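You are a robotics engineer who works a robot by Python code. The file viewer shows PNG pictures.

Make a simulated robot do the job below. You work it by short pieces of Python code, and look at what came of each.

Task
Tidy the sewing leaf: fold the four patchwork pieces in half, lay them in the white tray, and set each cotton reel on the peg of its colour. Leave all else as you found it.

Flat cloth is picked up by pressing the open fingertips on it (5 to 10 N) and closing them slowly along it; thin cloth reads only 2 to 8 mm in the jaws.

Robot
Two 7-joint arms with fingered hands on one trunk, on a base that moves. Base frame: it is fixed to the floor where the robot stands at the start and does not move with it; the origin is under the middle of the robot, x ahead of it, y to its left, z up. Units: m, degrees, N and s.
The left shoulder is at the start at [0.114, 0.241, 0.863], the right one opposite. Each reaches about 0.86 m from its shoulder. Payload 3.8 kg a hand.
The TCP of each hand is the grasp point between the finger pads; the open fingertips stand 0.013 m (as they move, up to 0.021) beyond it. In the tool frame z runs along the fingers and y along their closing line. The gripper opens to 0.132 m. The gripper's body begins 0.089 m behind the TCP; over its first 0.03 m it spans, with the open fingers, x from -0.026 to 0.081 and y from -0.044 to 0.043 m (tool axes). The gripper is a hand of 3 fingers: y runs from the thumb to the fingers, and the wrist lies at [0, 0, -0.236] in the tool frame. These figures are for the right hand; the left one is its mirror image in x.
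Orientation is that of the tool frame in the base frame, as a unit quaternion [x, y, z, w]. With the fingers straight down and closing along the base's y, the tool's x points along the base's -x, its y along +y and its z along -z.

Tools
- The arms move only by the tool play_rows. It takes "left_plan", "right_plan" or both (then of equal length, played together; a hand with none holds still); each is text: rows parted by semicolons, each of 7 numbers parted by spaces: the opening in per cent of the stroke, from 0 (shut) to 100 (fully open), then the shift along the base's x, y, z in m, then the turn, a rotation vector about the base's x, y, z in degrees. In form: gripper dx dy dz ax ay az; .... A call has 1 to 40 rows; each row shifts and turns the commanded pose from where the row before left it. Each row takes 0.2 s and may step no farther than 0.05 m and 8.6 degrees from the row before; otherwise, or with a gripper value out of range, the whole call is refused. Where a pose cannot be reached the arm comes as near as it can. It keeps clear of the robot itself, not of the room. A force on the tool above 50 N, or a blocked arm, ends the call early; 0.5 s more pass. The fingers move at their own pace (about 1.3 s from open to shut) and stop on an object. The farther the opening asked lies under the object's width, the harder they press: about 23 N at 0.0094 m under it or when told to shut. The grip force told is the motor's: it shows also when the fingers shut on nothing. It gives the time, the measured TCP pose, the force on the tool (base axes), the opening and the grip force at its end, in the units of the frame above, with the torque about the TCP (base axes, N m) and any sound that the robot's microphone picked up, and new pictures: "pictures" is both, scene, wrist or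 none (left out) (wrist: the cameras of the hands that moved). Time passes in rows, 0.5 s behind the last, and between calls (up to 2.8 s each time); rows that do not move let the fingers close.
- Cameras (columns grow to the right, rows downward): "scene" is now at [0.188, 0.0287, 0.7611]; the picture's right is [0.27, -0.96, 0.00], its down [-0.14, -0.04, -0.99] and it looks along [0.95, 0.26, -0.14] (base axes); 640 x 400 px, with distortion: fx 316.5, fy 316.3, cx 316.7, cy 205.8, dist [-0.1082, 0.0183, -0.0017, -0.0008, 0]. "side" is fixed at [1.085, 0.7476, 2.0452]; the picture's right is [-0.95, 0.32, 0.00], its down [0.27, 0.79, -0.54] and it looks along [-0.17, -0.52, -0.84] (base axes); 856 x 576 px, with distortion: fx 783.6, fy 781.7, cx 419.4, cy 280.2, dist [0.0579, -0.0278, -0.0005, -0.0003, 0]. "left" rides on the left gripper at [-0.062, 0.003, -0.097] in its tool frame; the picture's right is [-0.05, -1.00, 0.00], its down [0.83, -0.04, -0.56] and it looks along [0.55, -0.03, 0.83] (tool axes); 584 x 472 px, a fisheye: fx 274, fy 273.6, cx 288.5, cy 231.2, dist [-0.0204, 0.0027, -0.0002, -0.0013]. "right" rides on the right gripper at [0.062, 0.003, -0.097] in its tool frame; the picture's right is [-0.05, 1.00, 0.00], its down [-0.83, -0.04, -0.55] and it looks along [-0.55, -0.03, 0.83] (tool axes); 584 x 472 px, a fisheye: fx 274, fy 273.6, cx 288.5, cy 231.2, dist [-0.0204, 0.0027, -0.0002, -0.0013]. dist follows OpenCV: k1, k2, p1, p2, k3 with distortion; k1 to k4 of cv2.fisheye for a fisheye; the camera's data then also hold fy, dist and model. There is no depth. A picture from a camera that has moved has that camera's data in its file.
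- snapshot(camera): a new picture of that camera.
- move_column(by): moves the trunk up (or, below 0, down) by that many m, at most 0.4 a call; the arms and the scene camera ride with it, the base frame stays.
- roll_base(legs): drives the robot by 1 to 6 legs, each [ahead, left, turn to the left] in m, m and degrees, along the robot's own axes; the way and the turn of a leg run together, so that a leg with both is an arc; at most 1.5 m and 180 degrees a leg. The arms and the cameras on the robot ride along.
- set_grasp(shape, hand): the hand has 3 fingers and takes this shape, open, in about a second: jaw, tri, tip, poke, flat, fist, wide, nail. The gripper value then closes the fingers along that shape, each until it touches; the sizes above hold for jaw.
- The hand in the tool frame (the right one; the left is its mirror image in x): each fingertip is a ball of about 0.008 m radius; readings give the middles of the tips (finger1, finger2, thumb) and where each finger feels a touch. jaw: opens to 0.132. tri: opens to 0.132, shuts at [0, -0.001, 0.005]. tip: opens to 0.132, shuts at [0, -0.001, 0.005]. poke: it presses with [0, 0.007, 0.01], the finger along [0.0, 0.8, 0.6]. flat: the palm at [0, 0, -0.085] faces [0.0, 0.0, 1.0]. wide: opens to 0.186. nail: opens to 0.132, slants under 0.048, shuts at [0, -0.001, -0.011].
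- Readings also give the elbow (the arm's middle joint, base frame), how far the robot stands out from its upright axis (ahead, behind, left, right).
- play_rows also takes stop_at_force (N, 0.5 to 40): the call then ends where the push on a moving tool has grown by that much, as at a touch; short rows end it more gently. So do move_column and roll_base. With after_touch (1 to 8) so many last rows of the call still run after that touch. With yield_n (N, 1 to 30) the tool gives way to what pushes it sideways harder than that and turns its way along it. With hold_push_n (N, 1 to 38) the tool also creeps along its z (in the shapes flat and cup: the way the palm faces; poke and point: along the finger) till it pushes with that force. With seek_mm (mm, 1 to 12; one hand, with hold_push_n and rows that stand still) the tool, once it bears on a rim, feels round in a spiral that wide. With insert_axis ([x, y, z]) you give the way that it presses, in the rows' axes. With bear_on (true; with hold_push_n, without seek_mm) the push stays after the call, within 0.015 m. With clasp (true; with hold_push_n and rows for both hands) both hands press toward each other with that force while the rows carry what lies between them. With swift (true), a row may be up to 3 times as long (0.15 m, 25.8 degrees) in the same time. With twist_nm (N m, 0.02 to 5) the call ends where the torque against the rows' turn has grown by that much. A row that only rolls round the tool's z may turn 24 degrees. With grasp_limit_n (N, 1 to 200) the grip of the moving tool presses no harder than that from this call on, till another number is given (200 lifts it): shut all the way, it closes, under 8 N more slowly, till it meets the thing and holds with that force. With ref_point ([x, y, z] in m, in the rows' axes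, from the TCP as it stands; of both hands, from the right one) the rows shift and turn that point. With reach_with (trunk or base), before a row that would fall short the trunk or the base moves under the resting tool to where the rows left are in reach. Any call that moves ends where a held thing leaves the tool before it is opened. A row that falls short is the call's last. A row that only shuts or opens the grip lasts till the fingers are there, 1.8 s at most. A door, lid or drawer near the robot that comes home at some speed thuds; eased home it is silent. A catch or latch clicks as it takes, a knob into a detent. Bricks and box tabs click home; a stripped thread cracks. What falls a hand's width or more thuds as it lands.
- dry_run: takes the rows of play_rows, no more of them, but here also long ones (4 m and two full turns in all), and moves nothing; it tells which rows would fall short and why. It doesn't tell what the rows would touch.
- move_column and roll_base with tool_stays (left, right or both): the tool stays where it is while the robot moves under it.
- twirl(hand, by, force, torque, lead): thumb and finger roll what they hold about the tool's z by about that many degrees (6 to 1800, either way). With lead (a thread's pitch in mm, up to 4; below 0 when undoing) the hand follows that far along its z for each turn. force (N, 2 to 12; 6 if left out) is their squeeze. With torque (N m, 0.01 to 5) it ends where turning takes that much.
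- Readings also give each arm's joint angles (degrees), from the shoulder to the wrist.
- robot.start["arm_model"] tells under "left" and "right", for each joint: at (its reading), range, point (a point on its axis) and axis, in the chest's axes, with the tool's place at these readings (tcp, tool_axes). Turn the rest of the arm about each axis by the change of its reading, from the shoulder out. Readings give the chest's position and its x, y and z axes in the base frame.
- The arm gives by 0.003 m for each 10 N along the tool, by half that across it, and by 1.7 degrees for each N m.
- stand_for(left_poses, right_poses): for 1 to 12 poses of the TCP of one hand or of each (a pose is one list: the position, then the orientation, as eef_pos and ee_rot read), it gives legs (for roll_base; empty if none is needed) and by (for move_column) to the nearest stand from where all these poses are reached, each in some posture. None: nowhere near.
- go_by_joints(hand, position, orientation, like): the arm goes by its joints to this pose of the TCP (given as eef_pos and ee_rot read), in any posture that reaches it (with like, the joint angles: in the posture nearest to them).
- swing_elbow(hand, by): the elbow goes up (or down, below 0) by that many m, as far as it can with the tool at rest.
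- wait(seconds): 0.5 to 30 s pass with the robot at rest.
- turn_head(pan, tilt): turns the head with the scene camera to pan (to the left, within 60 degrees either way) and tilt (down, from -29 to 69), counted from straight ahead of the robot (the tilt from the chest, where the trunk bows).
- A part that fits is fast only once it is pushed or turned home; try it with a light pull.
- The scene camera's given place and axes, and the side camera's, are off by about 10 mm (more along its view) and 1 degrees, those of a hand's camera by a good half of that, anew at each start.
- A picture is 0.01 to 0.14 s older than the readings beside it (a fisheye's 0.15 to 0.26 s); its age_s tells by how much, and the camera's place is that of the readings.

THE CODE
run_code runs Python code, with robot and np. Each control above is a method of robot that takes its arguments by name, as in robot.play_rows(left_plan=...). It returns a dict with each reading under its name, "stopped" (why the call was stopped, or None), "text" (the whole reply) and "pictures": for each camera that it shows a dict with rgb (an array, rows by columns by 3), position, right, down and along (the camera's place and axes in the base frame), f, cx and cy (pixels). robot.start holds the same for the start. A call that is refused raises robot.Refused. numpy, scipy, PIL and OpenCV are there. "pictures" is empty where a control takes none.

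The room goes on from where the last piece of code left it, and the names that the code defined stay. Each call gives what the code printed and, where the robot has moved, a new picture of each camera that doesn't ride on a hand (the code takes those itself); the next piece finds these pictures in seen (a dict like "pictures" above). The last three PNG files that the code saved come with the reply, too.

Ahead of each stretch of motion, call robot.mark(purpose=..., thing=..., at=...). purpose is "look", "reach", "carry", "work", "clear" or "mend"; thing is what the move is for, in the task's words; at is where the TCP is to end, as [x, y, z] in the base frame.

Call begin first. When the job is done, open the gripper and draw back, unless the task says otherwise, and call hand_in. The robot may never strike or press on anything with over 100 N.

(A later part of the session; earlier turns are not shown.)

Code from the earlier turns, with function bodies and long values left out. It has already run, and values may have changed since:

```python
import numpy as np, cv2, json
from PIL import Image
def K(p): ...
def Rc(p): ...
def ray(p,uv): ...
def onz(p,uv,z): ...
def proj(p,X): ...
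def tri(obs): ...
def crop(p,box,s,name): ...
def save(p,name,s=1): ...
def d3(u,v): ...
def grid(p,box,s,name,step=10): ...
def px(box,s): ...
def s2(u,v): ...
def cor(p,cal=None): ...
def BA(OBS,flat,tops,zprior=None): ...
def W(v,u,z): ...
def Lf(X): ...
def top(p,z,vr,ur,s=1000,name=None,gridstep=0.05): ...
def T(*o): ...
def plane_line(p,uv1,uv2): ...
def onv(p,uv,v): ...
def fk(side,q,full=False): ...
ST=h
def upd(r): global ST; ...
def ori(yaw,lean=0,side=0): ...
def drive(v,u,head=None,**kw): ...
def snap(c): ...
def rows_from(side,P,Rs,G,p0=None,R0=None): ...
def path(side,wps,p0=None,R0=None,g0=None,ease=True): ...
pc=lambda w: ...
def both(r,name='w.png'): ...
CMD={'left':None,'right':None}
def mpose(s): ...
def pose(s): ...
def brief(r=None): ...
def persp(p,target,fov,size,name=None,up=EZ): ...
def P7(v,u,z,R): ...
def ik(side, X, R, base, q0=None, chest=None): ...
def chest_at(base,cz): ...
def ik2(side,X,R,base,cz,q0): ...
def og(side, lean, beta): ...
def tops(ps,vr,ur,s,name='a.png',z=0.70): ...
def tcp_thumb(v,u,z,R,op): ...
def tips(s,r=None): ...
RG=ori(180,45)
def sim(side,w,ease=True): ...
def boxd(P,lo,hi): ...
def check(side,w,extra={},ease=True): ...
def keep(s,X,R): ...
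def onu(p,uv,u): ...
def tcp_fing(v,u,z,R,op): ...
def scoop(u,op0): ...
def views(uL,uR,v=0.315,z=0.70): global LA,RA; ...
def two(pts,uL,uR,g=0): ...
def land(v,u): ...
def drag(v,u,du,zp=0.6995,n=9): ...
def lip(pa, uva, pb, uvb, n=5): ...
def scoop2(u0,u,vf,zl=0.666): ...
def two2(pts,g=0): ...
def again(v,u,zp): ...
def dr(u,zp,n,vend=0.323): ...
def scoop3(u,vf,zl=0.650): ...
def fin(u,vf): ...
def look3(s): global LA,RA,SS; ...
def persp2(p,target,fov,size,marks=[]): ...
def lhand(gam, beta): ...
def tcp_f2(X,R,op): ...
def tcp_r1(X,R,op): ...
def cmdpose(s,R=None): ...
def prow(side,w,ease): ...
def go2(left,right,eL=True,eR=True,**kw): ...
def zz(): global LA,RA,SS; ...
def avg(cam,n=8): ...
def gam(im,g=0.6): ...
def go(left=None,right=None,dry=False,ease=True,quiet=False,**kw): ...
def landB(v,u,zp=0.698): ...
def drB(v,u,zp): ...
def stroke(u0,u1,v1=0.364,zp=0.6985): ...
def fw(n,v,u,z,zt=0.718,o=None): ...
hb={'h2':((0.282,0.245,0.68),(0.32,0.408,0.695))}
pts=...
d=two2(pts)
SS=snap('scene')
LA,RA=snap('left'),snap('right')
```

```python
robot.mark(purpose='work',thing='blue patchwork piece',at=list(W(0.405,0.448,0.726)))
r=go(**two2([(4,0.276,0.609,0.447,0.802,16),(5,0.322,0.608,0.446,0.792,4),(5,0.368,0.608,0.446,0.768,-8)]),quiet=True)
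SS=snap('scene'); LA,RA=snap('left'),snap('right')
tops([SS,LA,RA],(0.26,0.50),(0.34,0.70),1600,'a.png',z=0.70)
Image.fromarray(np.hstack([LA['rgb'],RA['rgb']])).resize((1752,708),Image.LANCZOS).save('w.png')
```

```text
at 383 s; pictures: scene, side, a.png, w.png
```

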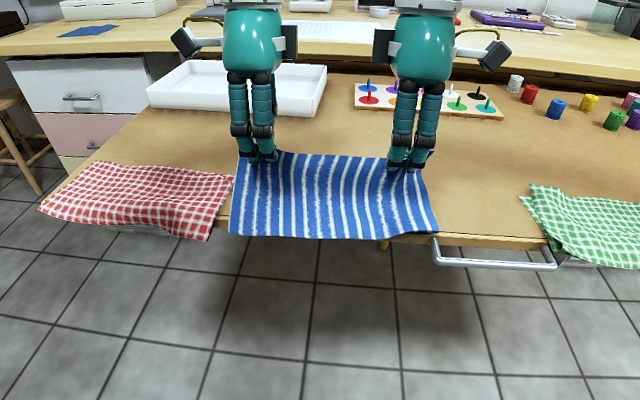

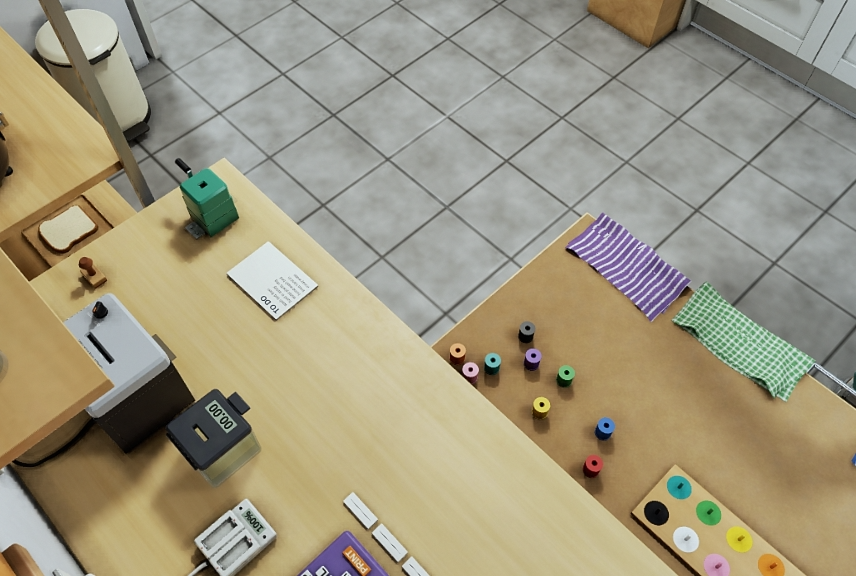

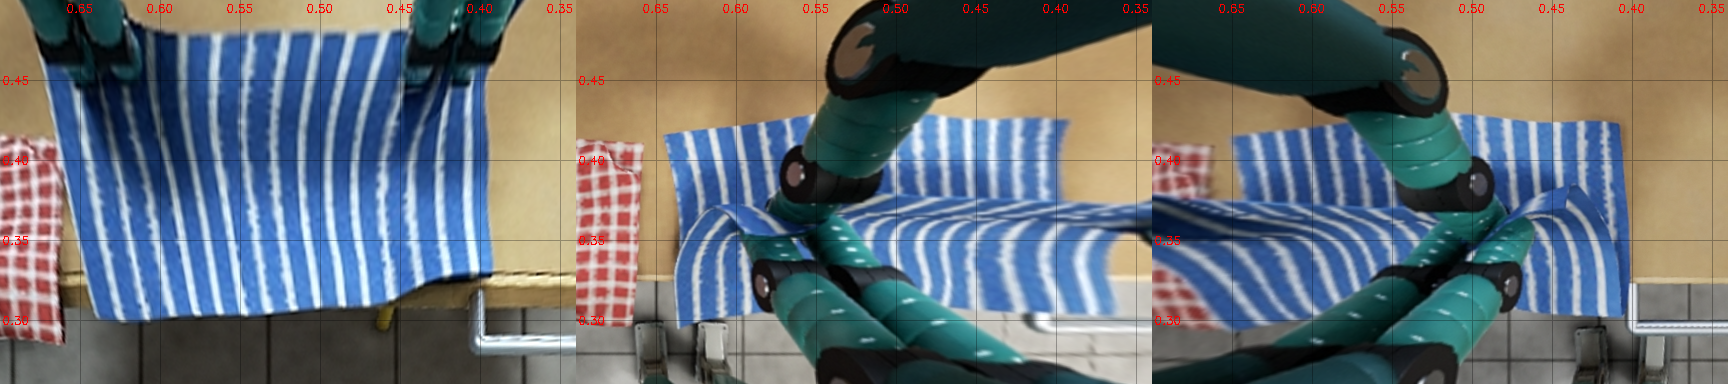

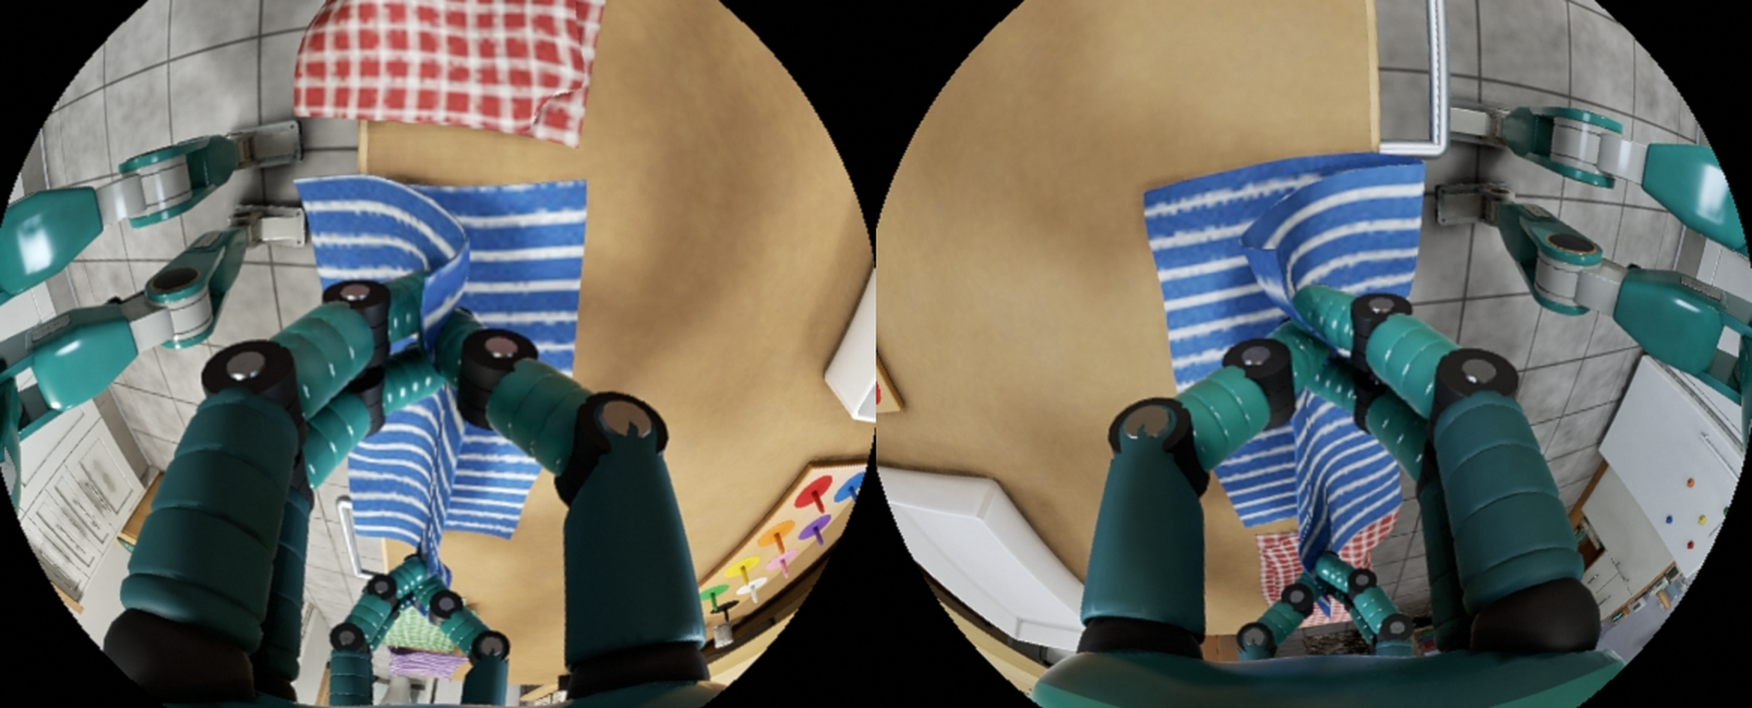

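```python
Rm=ori(180,-16)
wl=[(3,(0.388,0.607,0.745),ori(180,-13),0),(4,(0.396,0.607,0.720),Rm,0),(1,None,None,0),(5,(0.401,0.607,0.726),Rm,26),(1,None,None,26)]
wr=[(3,(0.391,0.445,0.745),ori(180,-13),0),(4,(0.401,0.445,0.720),Rm,0),(1,None,None,0),(5,(0.406,0.445,0.726),Rm,26),(1,None,None,26)]
r=go(left=wl,right=wr,quiet=True)
SS=snap('scene'); LA,RA=snap('left'),snap('right')
tops([SS,LA,RA],(0.26,0.50),(0.34,0.70),1600,'a.png',z=0.70)
Image.fromarray(np.hstack([LA['rgb'],RA['rgb']])).resize((1752,708),Image.LANCZOS).save('w.png')
```

```text
at 390 s; pictures: scene, side, a.png, w.png
```

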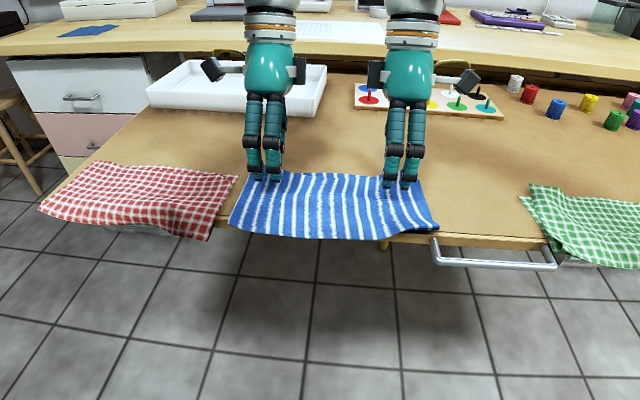

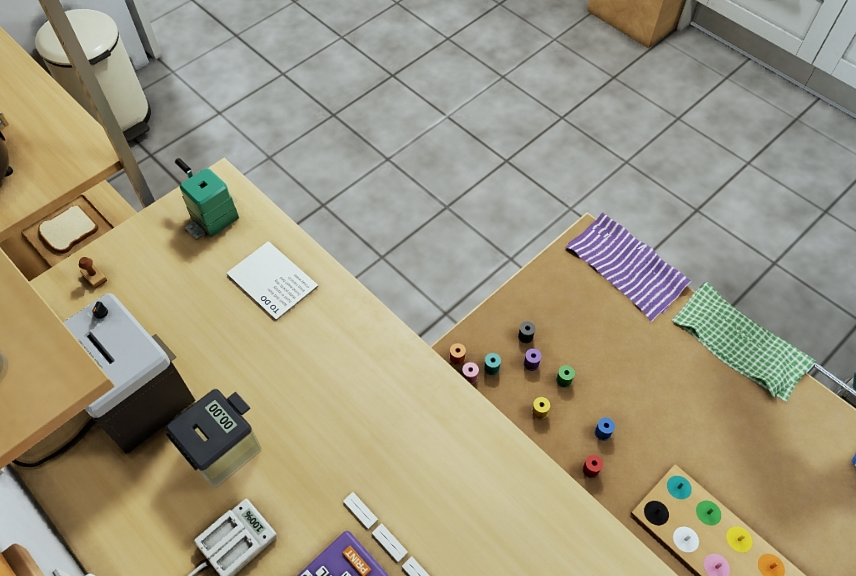

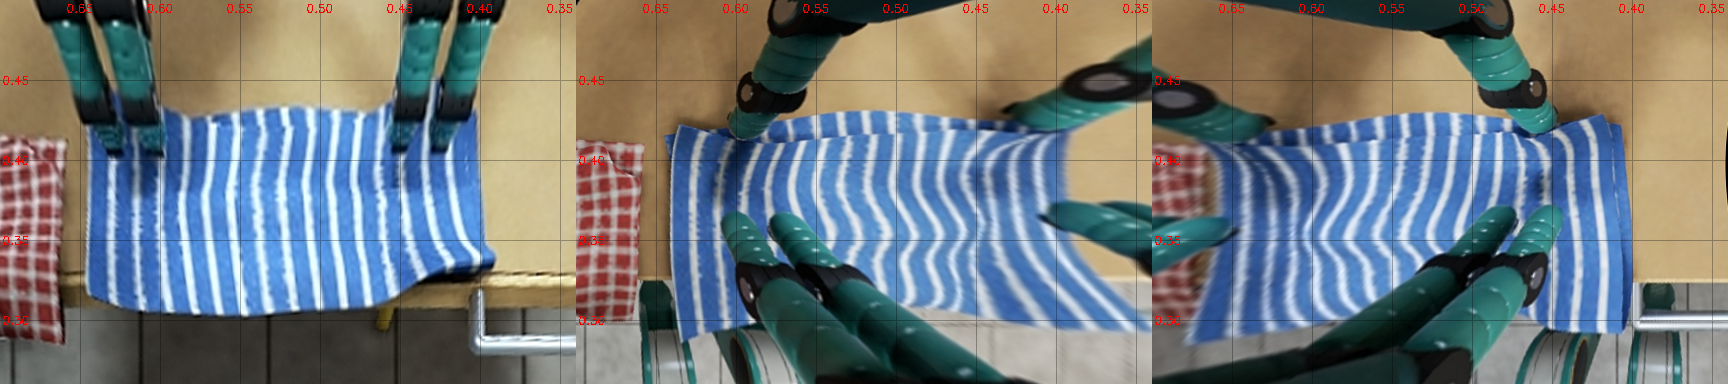

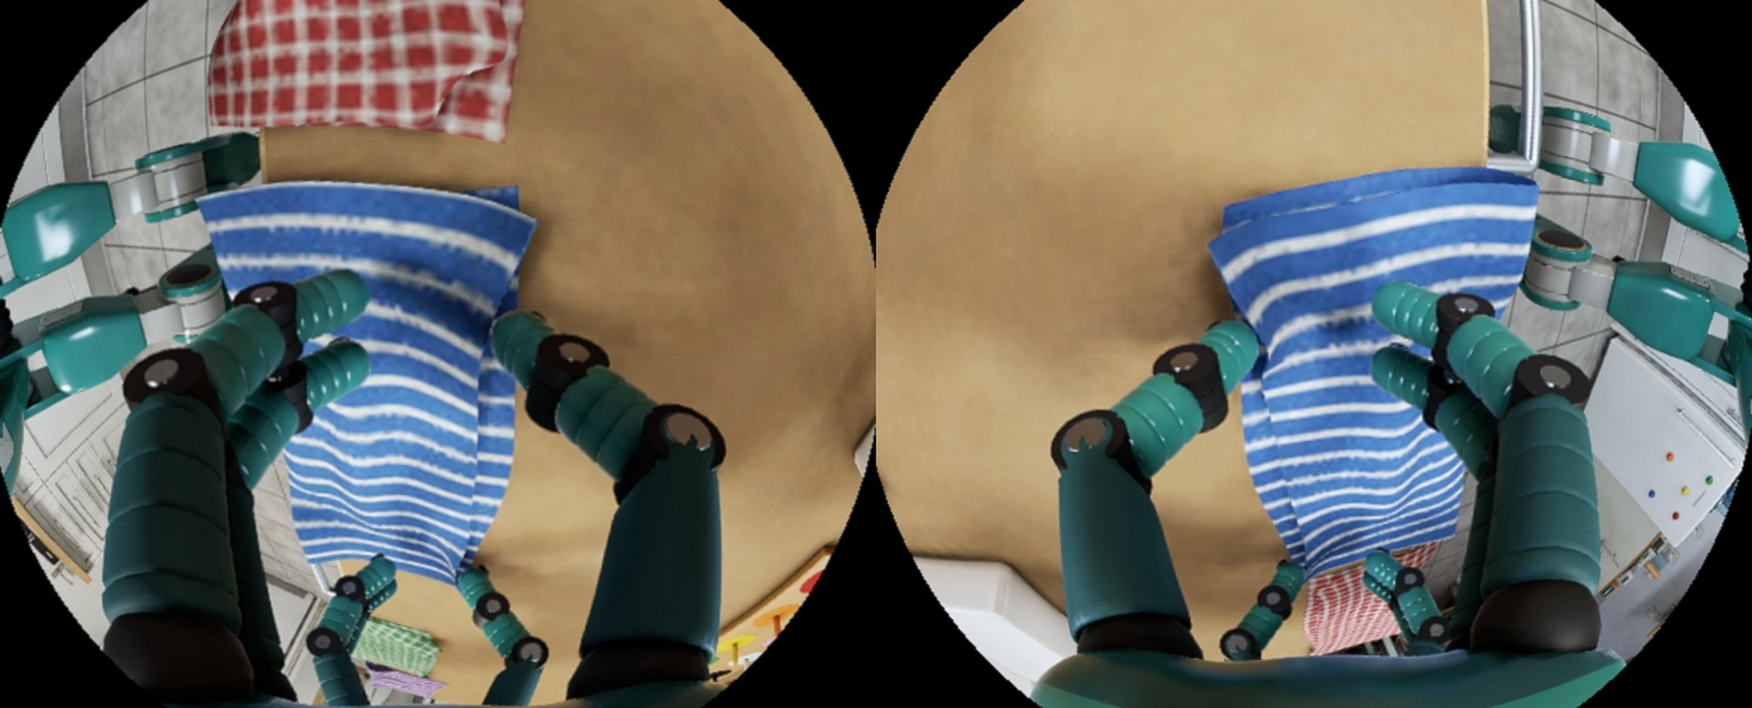

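```python
uL,uR=0.604,0.443
def toRG(u,v0): return [(4,(v0+0.008,u,0.752),ori(180,-10),34),(8,(0.345,u,0.785),ori(180,25),pc(0.06)),(6,tcp_fing(0.268,u,0.715,RG,0.075),RG,pc(0.075)),(5,tcp_fing(0.268,u,0.664,RG,0.08),RG,pc(0.08))]
wl,wr=toRG(uL,0.401),toRG(uR,0.406)
cl={'cloth':((0.293,0.3,0.685),(0.43,0.7,0.722))}
check('left',wl,cl); check('right',wr,{**hb,**cl}); go(left=wl,right=wr,dry=True)
robot.mark(purpose='reach',thing='blue patchwork piece',at=list(W(0.306,uR,0.703)))
r=go(left=wl,right=wr)
SS=snap('scene'); LA,RA=snap('left'),snap('right')
Image.fromarray(np.hstack([LA['rgb'],RA['rgb']])).resize((1752,708),Image.LANCZOS).save('w.png'); views(uL,uR,0.305,0.70)
tops([SS],(0.26,0.82),(0.34,0.95),1500,'b.png',z=0.70)
```

```text
left rows 23 max step 0.013 5.2 {('fing', 'cloth'): (0.0015, 0), ('thumb', 'leaf'): (0.0105, 0), ('thumb', 'cloth'): (-0.008, 0)}
right rows 23 max step 0.013 5.2 {('fing', 'h2'): (0.0191, 19), ('fing', 'cloth'): (0.0015, 0), ('thumb', 'leaf'): (0.0105, 0), ('thumb', 'cloth'): (-0.0058, 0)}
DRY every row is in reach
t 394.7 stopped None base [-0.1445  0.4973] 24.8 chest z 1.1364
  left [0.2999 0.605  0.7034] z [ 0.699  0.001 -0.716] y [-0.716  0.005 -0.699] F [-0.2 -0.2 -0.3] open 0.079 gf 0.1 q [104.2, 27.1, -134.1, 118.4, -163.8, 77.8, 150.8]
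  right [0.3003 0.4423 0.7006] z [ 0.707  0.001 -0.707] y [-0.707 -0.001 -0.707] F [0.2 0.5 0.5] open 0.0798 gf 0.0 q [99.2, 24.0, -124.3, 113.5, -160.1, 81.8, 142.8]
  > stops so far: 1, the hardest at 52 N
at 395 s; pictures: scene, side, w.png, a.png, b.png
```

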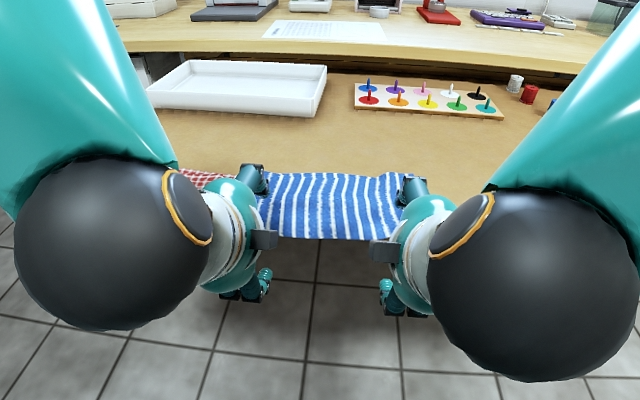

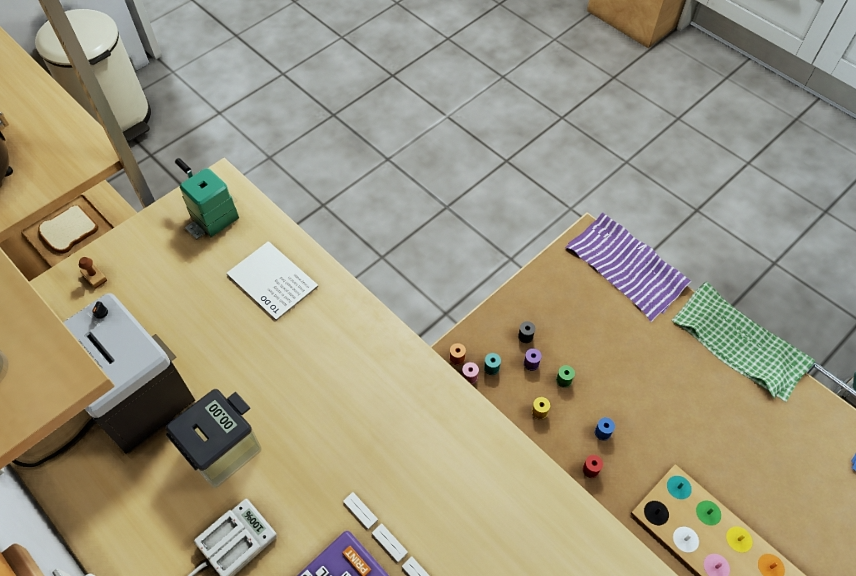

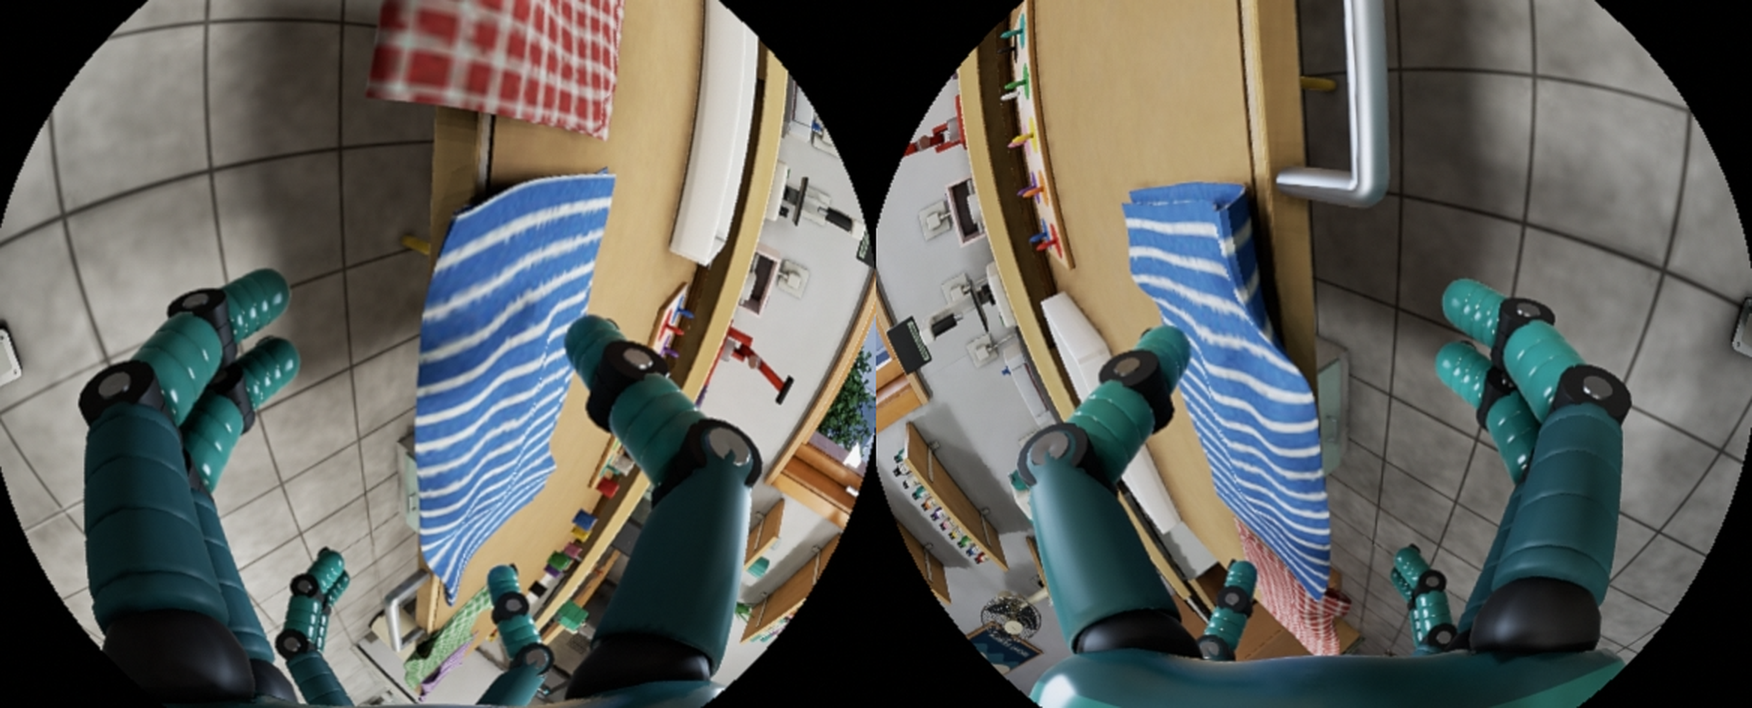

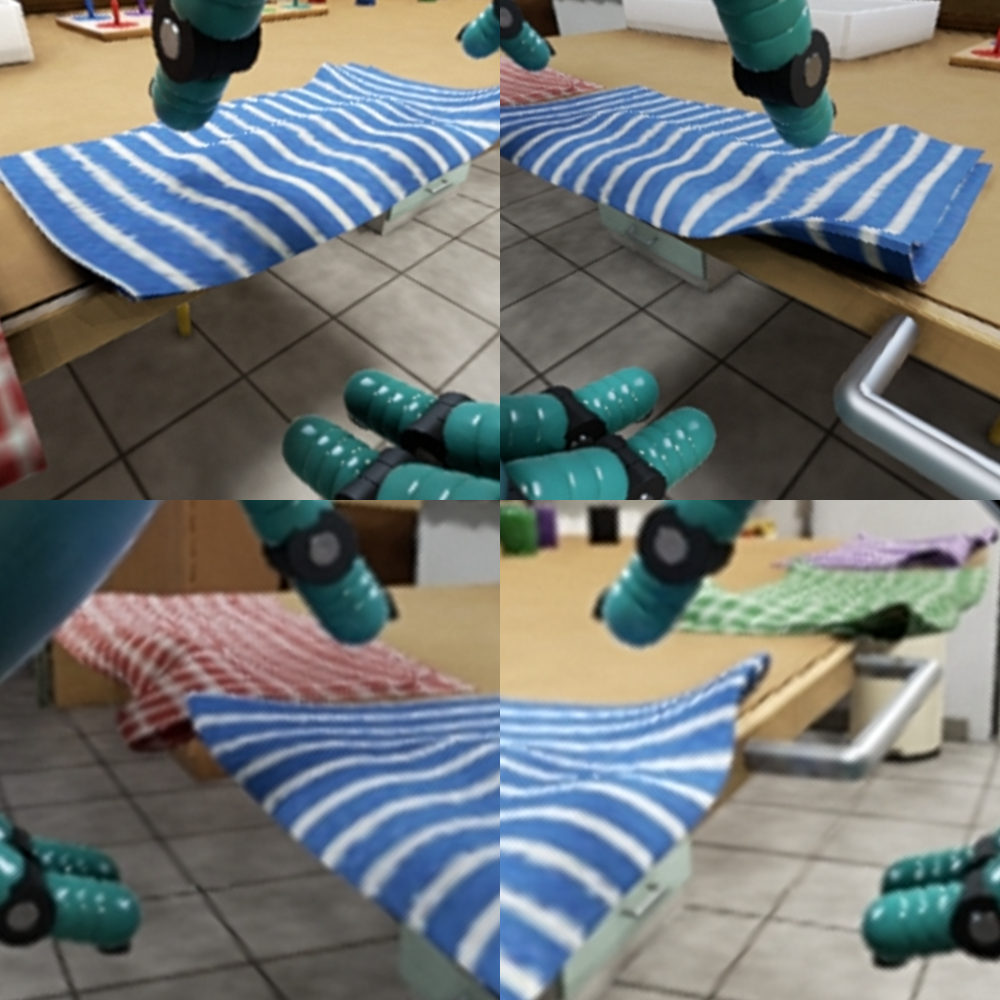

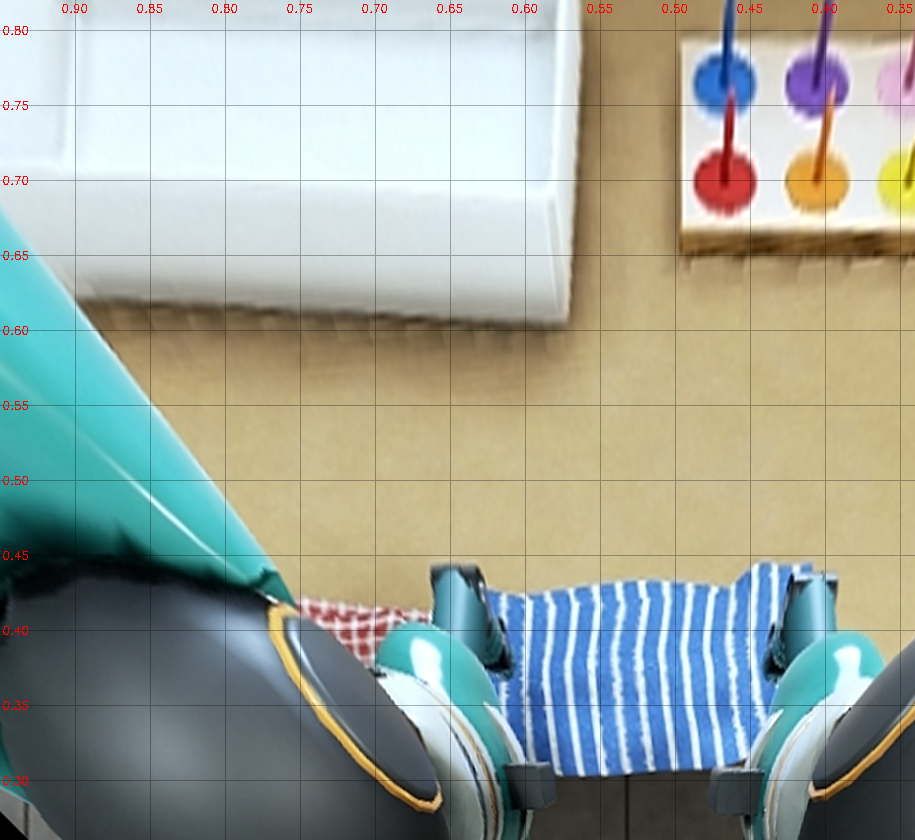

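```python
eL=np.array([(453,215),(436,265),(421,330),(416,400),(418,480),(422,555),(437,575),(452,604)])/1.5
eR=(np.array([(1219,208),(1229,270),(1255,322),(1295,366),(1315,405),(1324,480),(1330,550),(1326,598)])-[876,0])/1.5
print(T((LA,eL[0]),(RA,eR[-1])),T((LA,eL[-1]),(RA,eR[0])))
lip(LA,eL[1:-1],RA,eR); lip(RA,eR[1:-1],LA,eL)
```

```text
(array([0.2981, 0.6397, 0.7035]), [array([-8.1, -0.4]), array([-2.9,  0.2])]) (array([0.3152, 0.4008, 0.7144]), [array([-0.9, -0.2]), array([-2.3,  0.4])])
[290.6667 176.6667] [0.3891 0.5753 0.6145] 0.0
[280.6667 220.    ] [0.3319 0.5761 0.6631] 0.0
[277.3333 266.6667] [0.2892 0.5902 0.7063] 0.1
[278.6667 320.    ] [0.3132 0.5116 0.6834] 0.0
[281.3333 370.    ] [0.3041 0.4655 0.6971] 0.1
[291.3333 383.3333] [0.3087 0.4448 0.7052] 0.1
[235.3333 180.    ] [0.3116 0.4176 0.7153] 0.1
[252.6667 214.6667] [0.3089 0.435  0.7109] 0.1
[279.3333 244.    ] [0.3065 0.4564 0.6992] 0.1
[292.6667 270.    ] [0.3142 0.4888 0.6838] 0.1
[298.6667 320.    ] [0.3141 0.5421 0.6808] 0.1
[302.6667 366.6667] [0.2975 0.5782 0.695 ] 3.5
at 395 s; pictures: none, as the robot has not moved
```

```python
uL,uR=0.603,0.452
wl=[fw(5,0.304,uL,0.668,0.728),fw(4,0.305,uL,0.686,0.718),(3,tcp_fing(0.303,uL,0.691,RG,0.005),RG,pc(0.005)),(2,tcp_fing(0.302,uL-0.001,0.693,RG,0.0),RG,0),(3,None,None,0)]
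wr=[fw(5,0.305,uR,0.668,0.726),fw(4,0.306,uR,0.683,0.710),(3,tcp_fing(0.305,uR,0.690,RG,0.005),RG,pc(0.005)),(2,tcp_fing(0.303,uR+0.001,0.693,RG,0.0),RG,0),(3,None,None,0)]
check('left',wl); check('right',wr,hb)
r=go(left=wl,right=wr); print(tips('left'),tips('right'))
views(uL,uR,0.305,0.70)
```

```text
left rows 17 max step 0.009 0.0 {('fing', 'leaf'): (0.007, 7), ('thumb', 'leaf'): (-0.0002, 11)}
right rows 17 max step 0.01 0.0 {('fing', 'leaf'): (0.0064, 8), ('thumb', 'leaf'): (-0.0016, 11)}
t 398.6 stopped None base [-0.1445  0.4973] 24.8 chest z 1.1358
  left [0.3044 0.6023 0.7027] z [ 0.701  0.    -0.713] y [-0.713  0.004 -0.701] F [-0.  -0.1  0.3] open 0.0 gf 22.1 q [103.7, 27.7, -133.0, 117.4, -163.7, 77.0, 149.3]
  right [0.3066 0.4523 0.7049] z [ 0.712  0.002 -0.702] y [-0.702  0.    -0.712] F [-0.1  0.2  2.6] open 0.0 gf 23.3 q [99.7, 23.0, -123.4, 111.8, -158.9, 81.1, 142.0]
  > stops so far: 1, the hardest at 52 N
[[0.3048 0.6143 0.6928]
 [0.3042 0.5901 0.6947]
 [0.3136 0.6029 0.7047]] [[0.3074 0.4405 0.6986]
 [0.3068 0.4649 0.6961]
 [0.3177 0.4526 0.7094]]
at 399 s; pictures: scene, side, a.png
```

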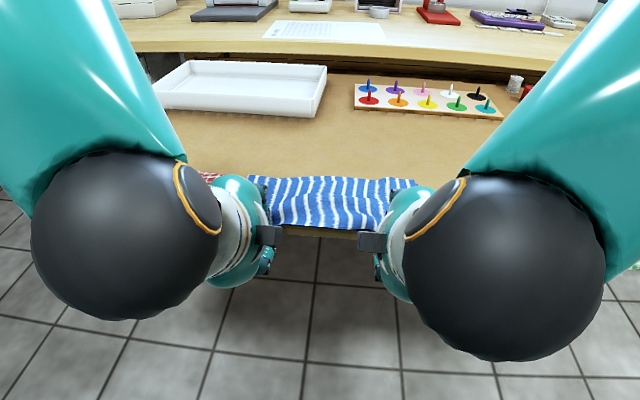

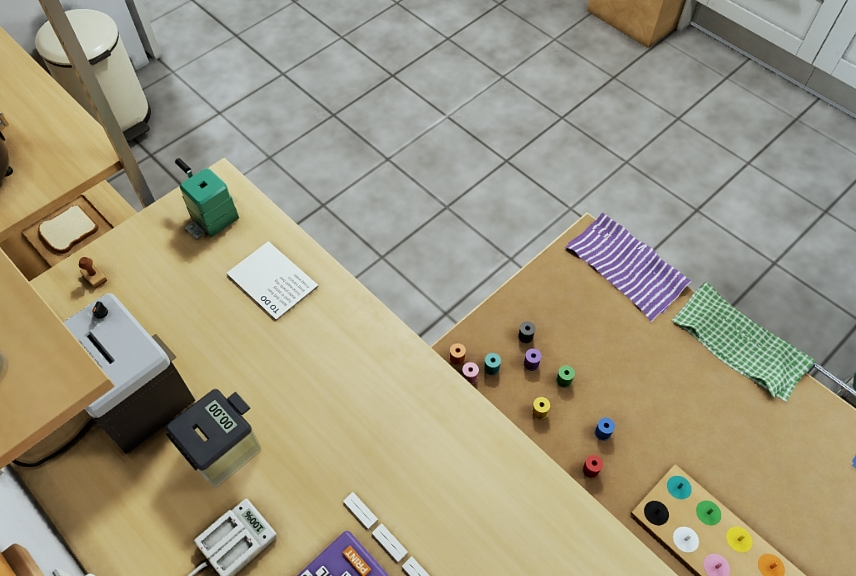

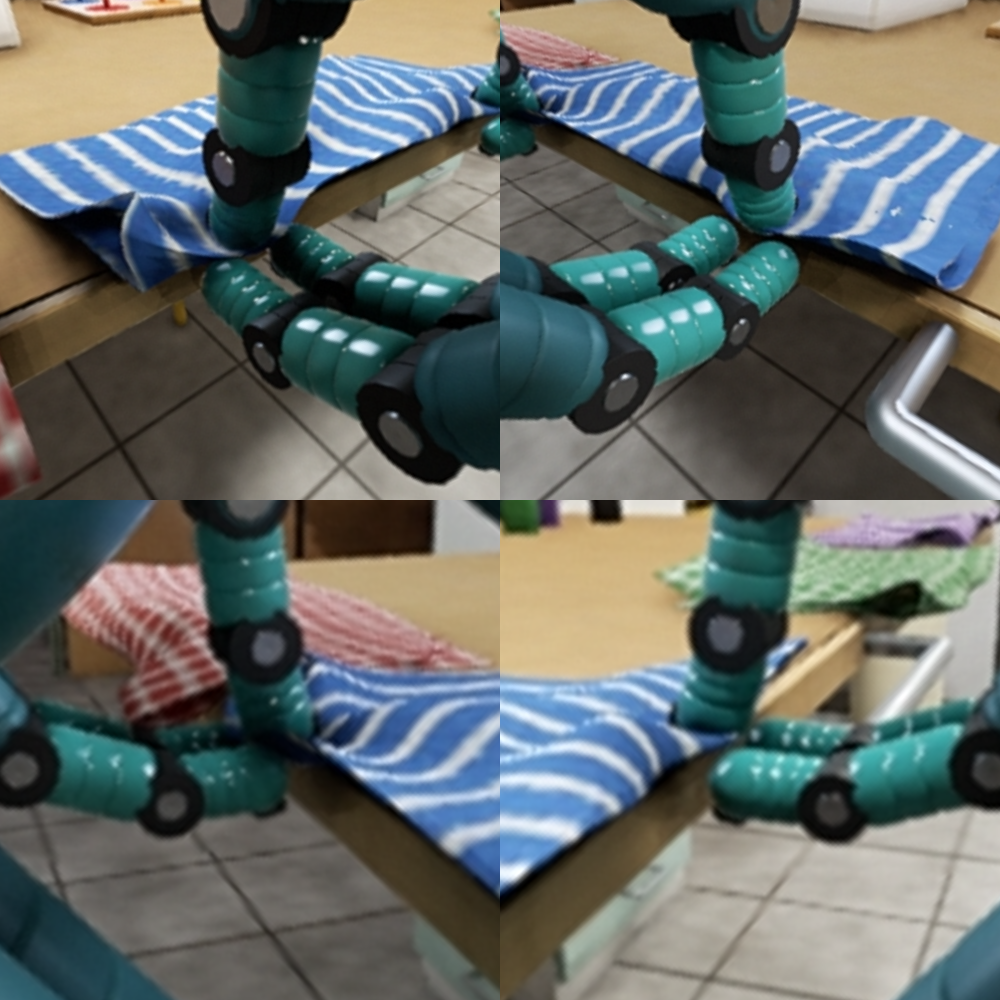

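```python
XL,XR=Lf(pose('left')[0]),Lf(pose('right')[0])
robot.mark(purpose='carry',thing='blue patchwork piece',at=list(W(*(XR+[-0.02,0,0.002]))))
r=go(left=[(6,tuple(XL+[-0.018,-0.001,0.002]),None,None)],right=[(6,tuple(XR+[-0.020,0.001,0.001]),None,None)]); print(tips('left'),tips('right'))
views(uL,uR,0.295,0.70)
SS=snap('scene'); tops([SS,LA,RA],(0.26,0.50),(0.34,0.70),1600,'b.png',z=0.70)
```

```text
t 400.4 stopped None base [-0.1445  0.4973] 24.8 chest z 1.1363
  left [0.2865 0.6008 0.705 ] z [ 0.701  0.    -0.713] y [-0.713  0.004 -0.701] F [ 0.2 -0.7  0.1] open 0.0 gf 23.1 q [103.2, 26.5, -133.5, 119.9, -163.8, 80.3, 151.0]
  right [0.2855 0.4548 0.7033] z [ 0.707  0.003 -0.708] y [-0.708 -0.003 -0.707] F [ 0.1 -0.5  0.6] open 0.0 gf 23.0 q [98.5, 21.9, -123.3, 114.0, -159.2, 84.3, 143.1]
  > stops so far: 1, the hardest at 52 N
[[0.2867 0.6129 0.6972]
 [0.2875 0.5885 0.6977]
 [0.2936 0.6007 0.7049]] [[0.2873 0.4428 0.697 ]
 [0.2865 0.467  0.6968]
 [0.2961 0.455  0.707 ]]
at 400 s; pictures: scene, side, a.png, b.png
```

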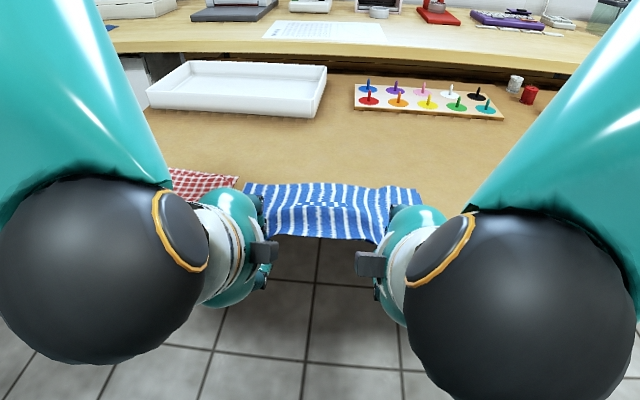

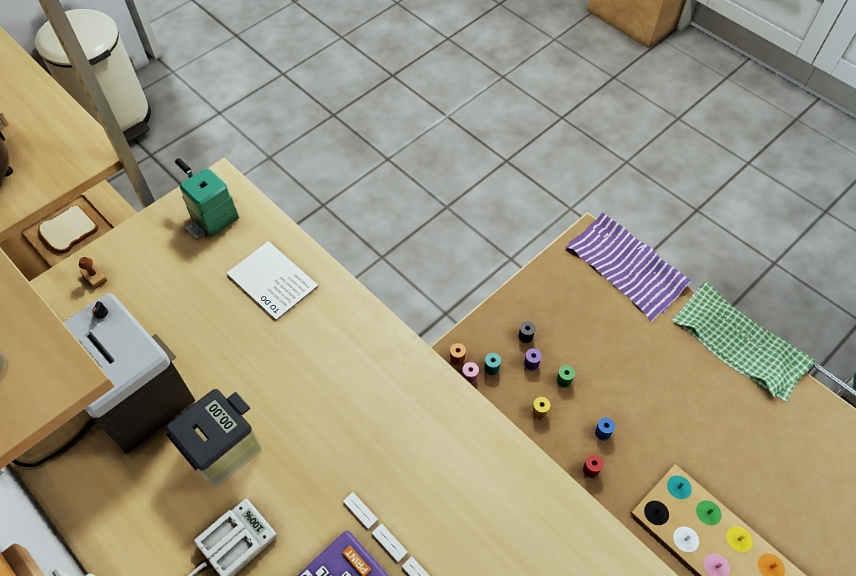

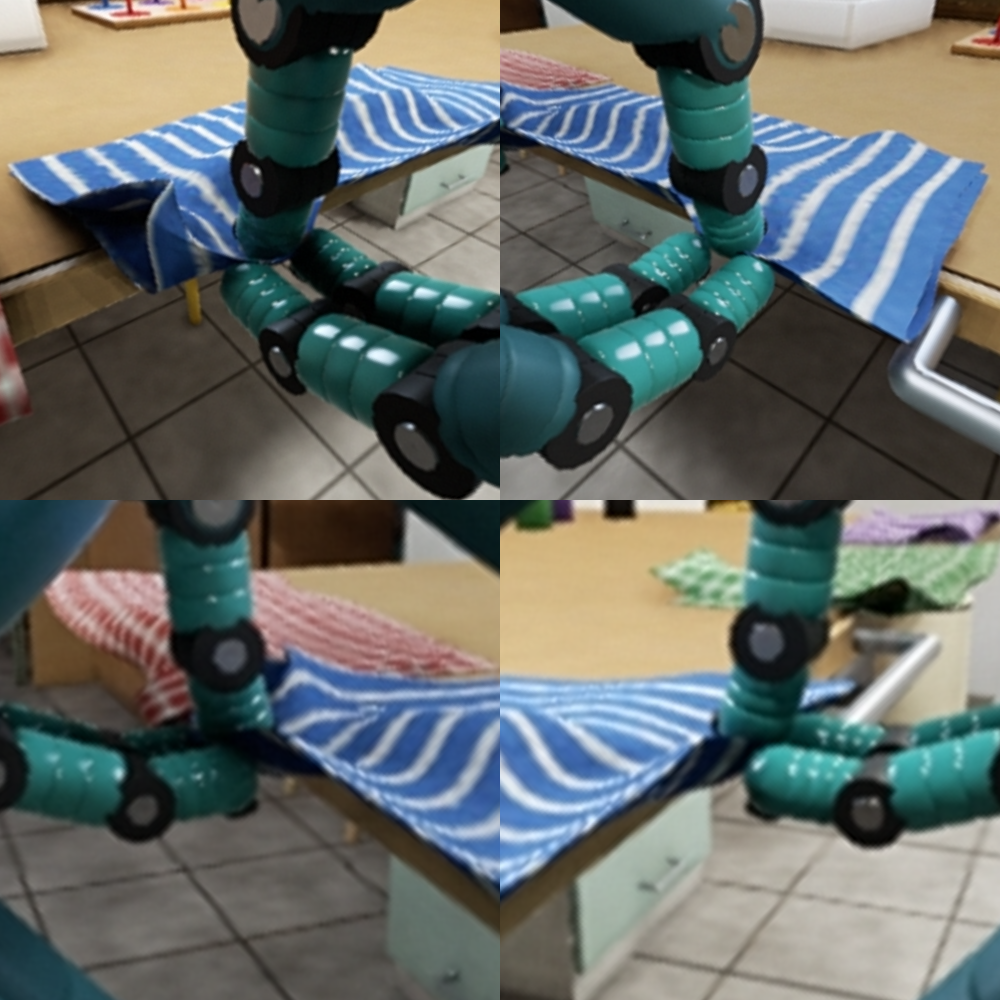

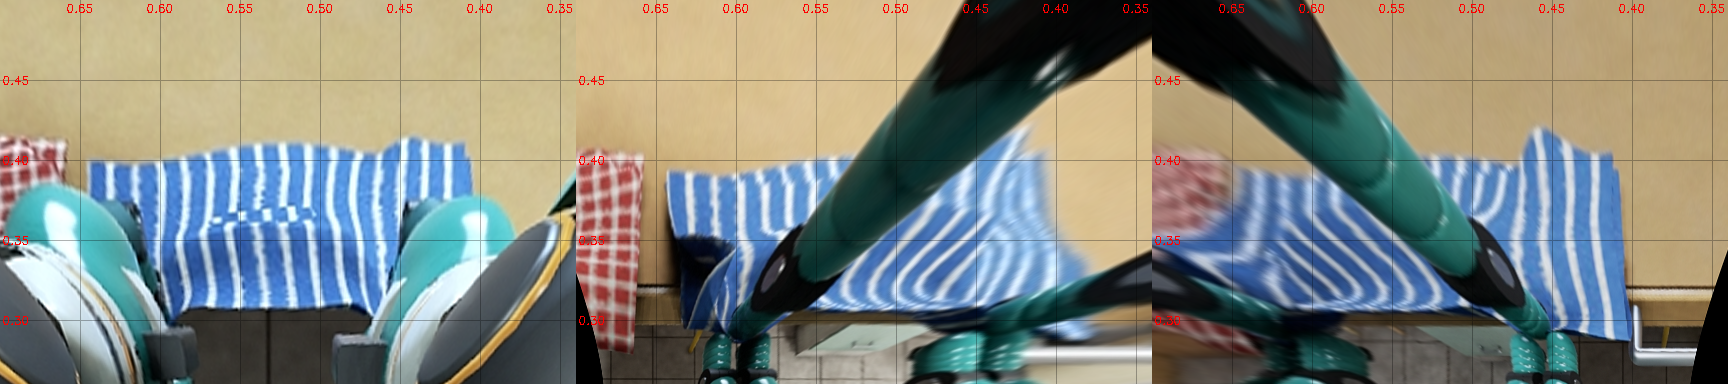

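```python
robot.mark(purpose='carry',thing='blue patchwork piece',at=list(W(0.37,0.455,0.885)))
r=go(**two2([(4,0.290,0.601,0.454,0.724,44)]),ease=False,stop_at_force=8,quiet=True); print(r['stopped'],Lf(ST['left_contact_force']),Lf(ST['right_contact_force']))
if r['stopped'] is None:
    r=go(**two2([(7,0.335,0.601,0.454,0.80,34),(7,0.38,0.601,0.454,0.882,25)]))
SS=snap('scene'); LA,RA=snap('left'),snap('right')
Image.fromarray(np.hstack([LA['rgb'],RA['rgb']])).resize((1752,708),Image.LANCZOS).save('w.png')
Image.fromarray(persp(SS,W(0.39,0.527,0.81),42,800)).save('a.png')
```

```text
None [-0.0761 -1.6138 -0.3   ] [0.0346 1.5228 0.7   ]
t 405.1 stopped None base [-0.1445  0.4973] 24.8 chest z 1.136
  left [0.3806 0.599  0.8827] z [ 0.418 -0.004 -0.909] y [-0.909  0.005 -0.418] F [ 0.4 -1.2 -0.8] open 0.0 gf 23.1 q [131.1, 48.9, -121.7, 114.4, -108.1, 48.3, 99.7]
  right [0.3803 0.4544 0.8814] z [ 0.42   0.001 -0.908] y [-0.908 -0.003 -0.42 ] F [ 1.   2.1 -0.5] open 0.0 gf 22.7 q [124.3, 42.6, -109.8, 109.0, -107.4, 58.3, 100.1]
  > stops so far: 1, the hardest at 52 N
at 405 s; pictures: scene, side, w.png, a.png
```

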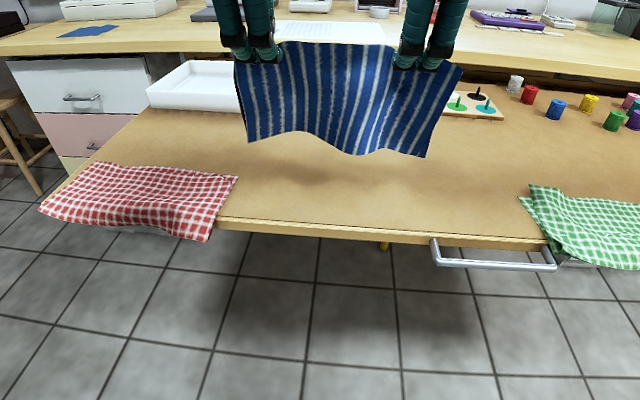

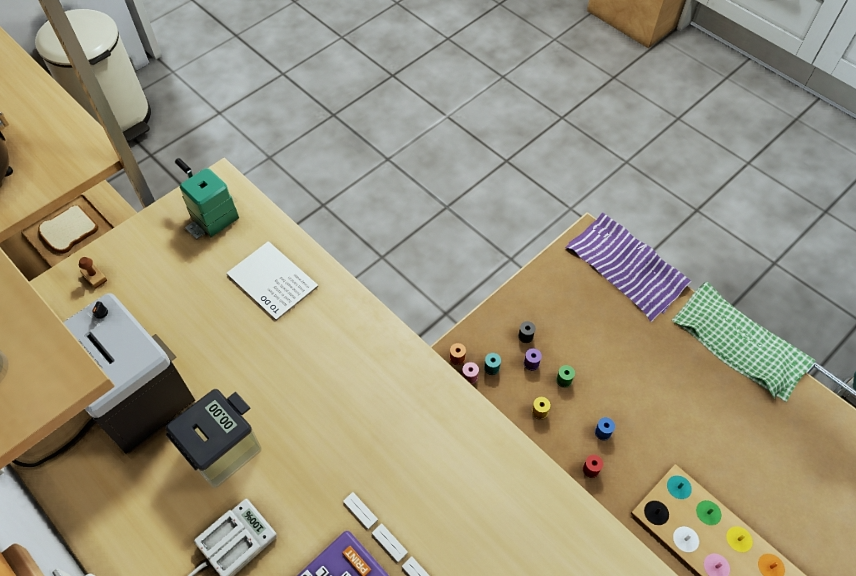

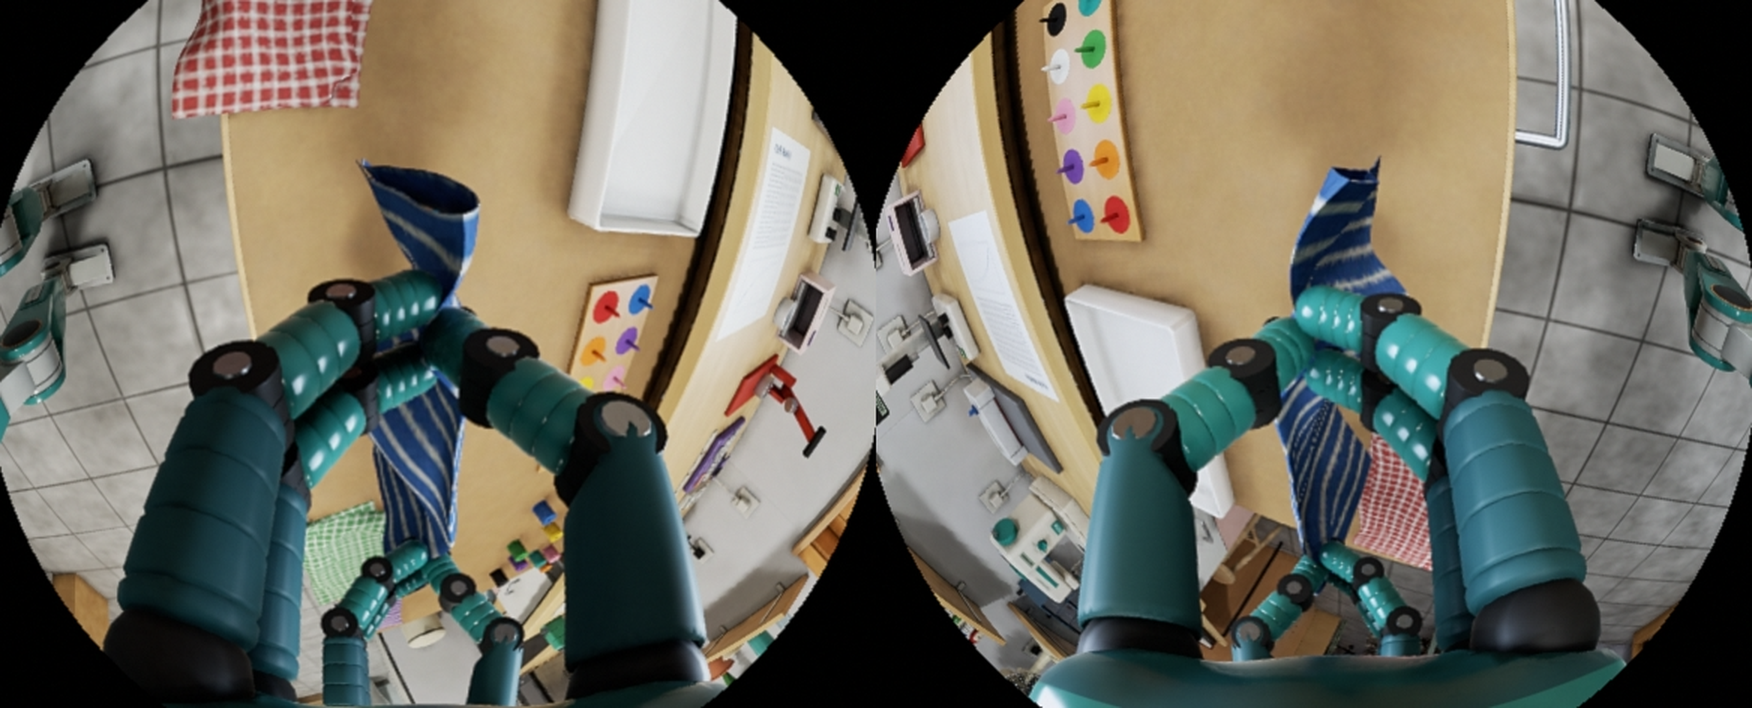

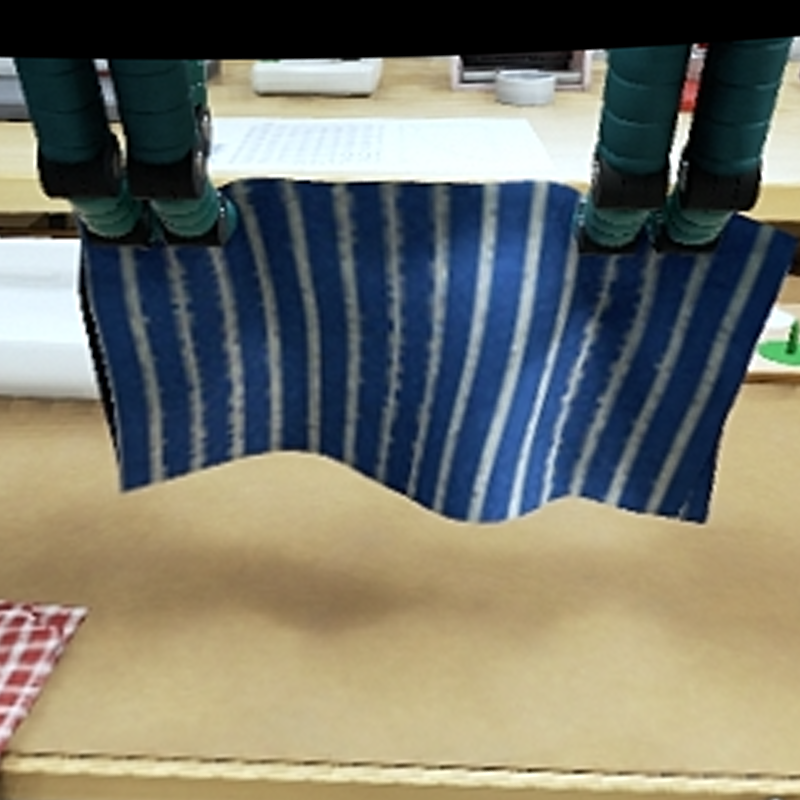

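```python
robot.mark(purpose='carry',thing='blue patchwork piece',at=list(W(0.575,0.663,0.882)))
r=drive(0.05,0.706); CMD.update(left=None,right=None); brief()
SS=snap('scene'); LA,RA=snap('left'),snap('right')
Image.fromarray(np.hstack([LA['rgb'],RA['rgb']])).resize((1752,708),Image.LANCZOS).save('w.png')
Image.fromarray(np.vstack([np.hstack([top(p,z,(0.56,0.84),(0.52,0.96),1300) for p in (SS,LA,RA)]) for z in (0.74,0.70)])).save('a.png')
```

```text
t 407.6 stopped None base [0.0584 0.7073] 23.9 chest z 1.1373
  left [0.5808 0.8085 0.8813] z [ 0.41  -0.007 -0.912] y [-0.912  0.004 -0.411] F [ 0.4 -2.6  0. ] open 0.0 gf 22.8 q [131.1, 48.9, -121.7, 114.2, -107.3, 48.5, 99.4]
  right [0.582  0.6628 0.8797] z [ 0.419 -0.006 -0.908] y [-0.908  0.003 -0.419] F [ 0.1  1.  -0.6] open 0.0 gf 23.5 q [124.2, 42.7, -109.8, 109.0, -107.4, 58.3, 100.0]
  > stops so far: 1, the hardest at 52 N
at 408 s; pictures: scene, side, w.png, a.png
```

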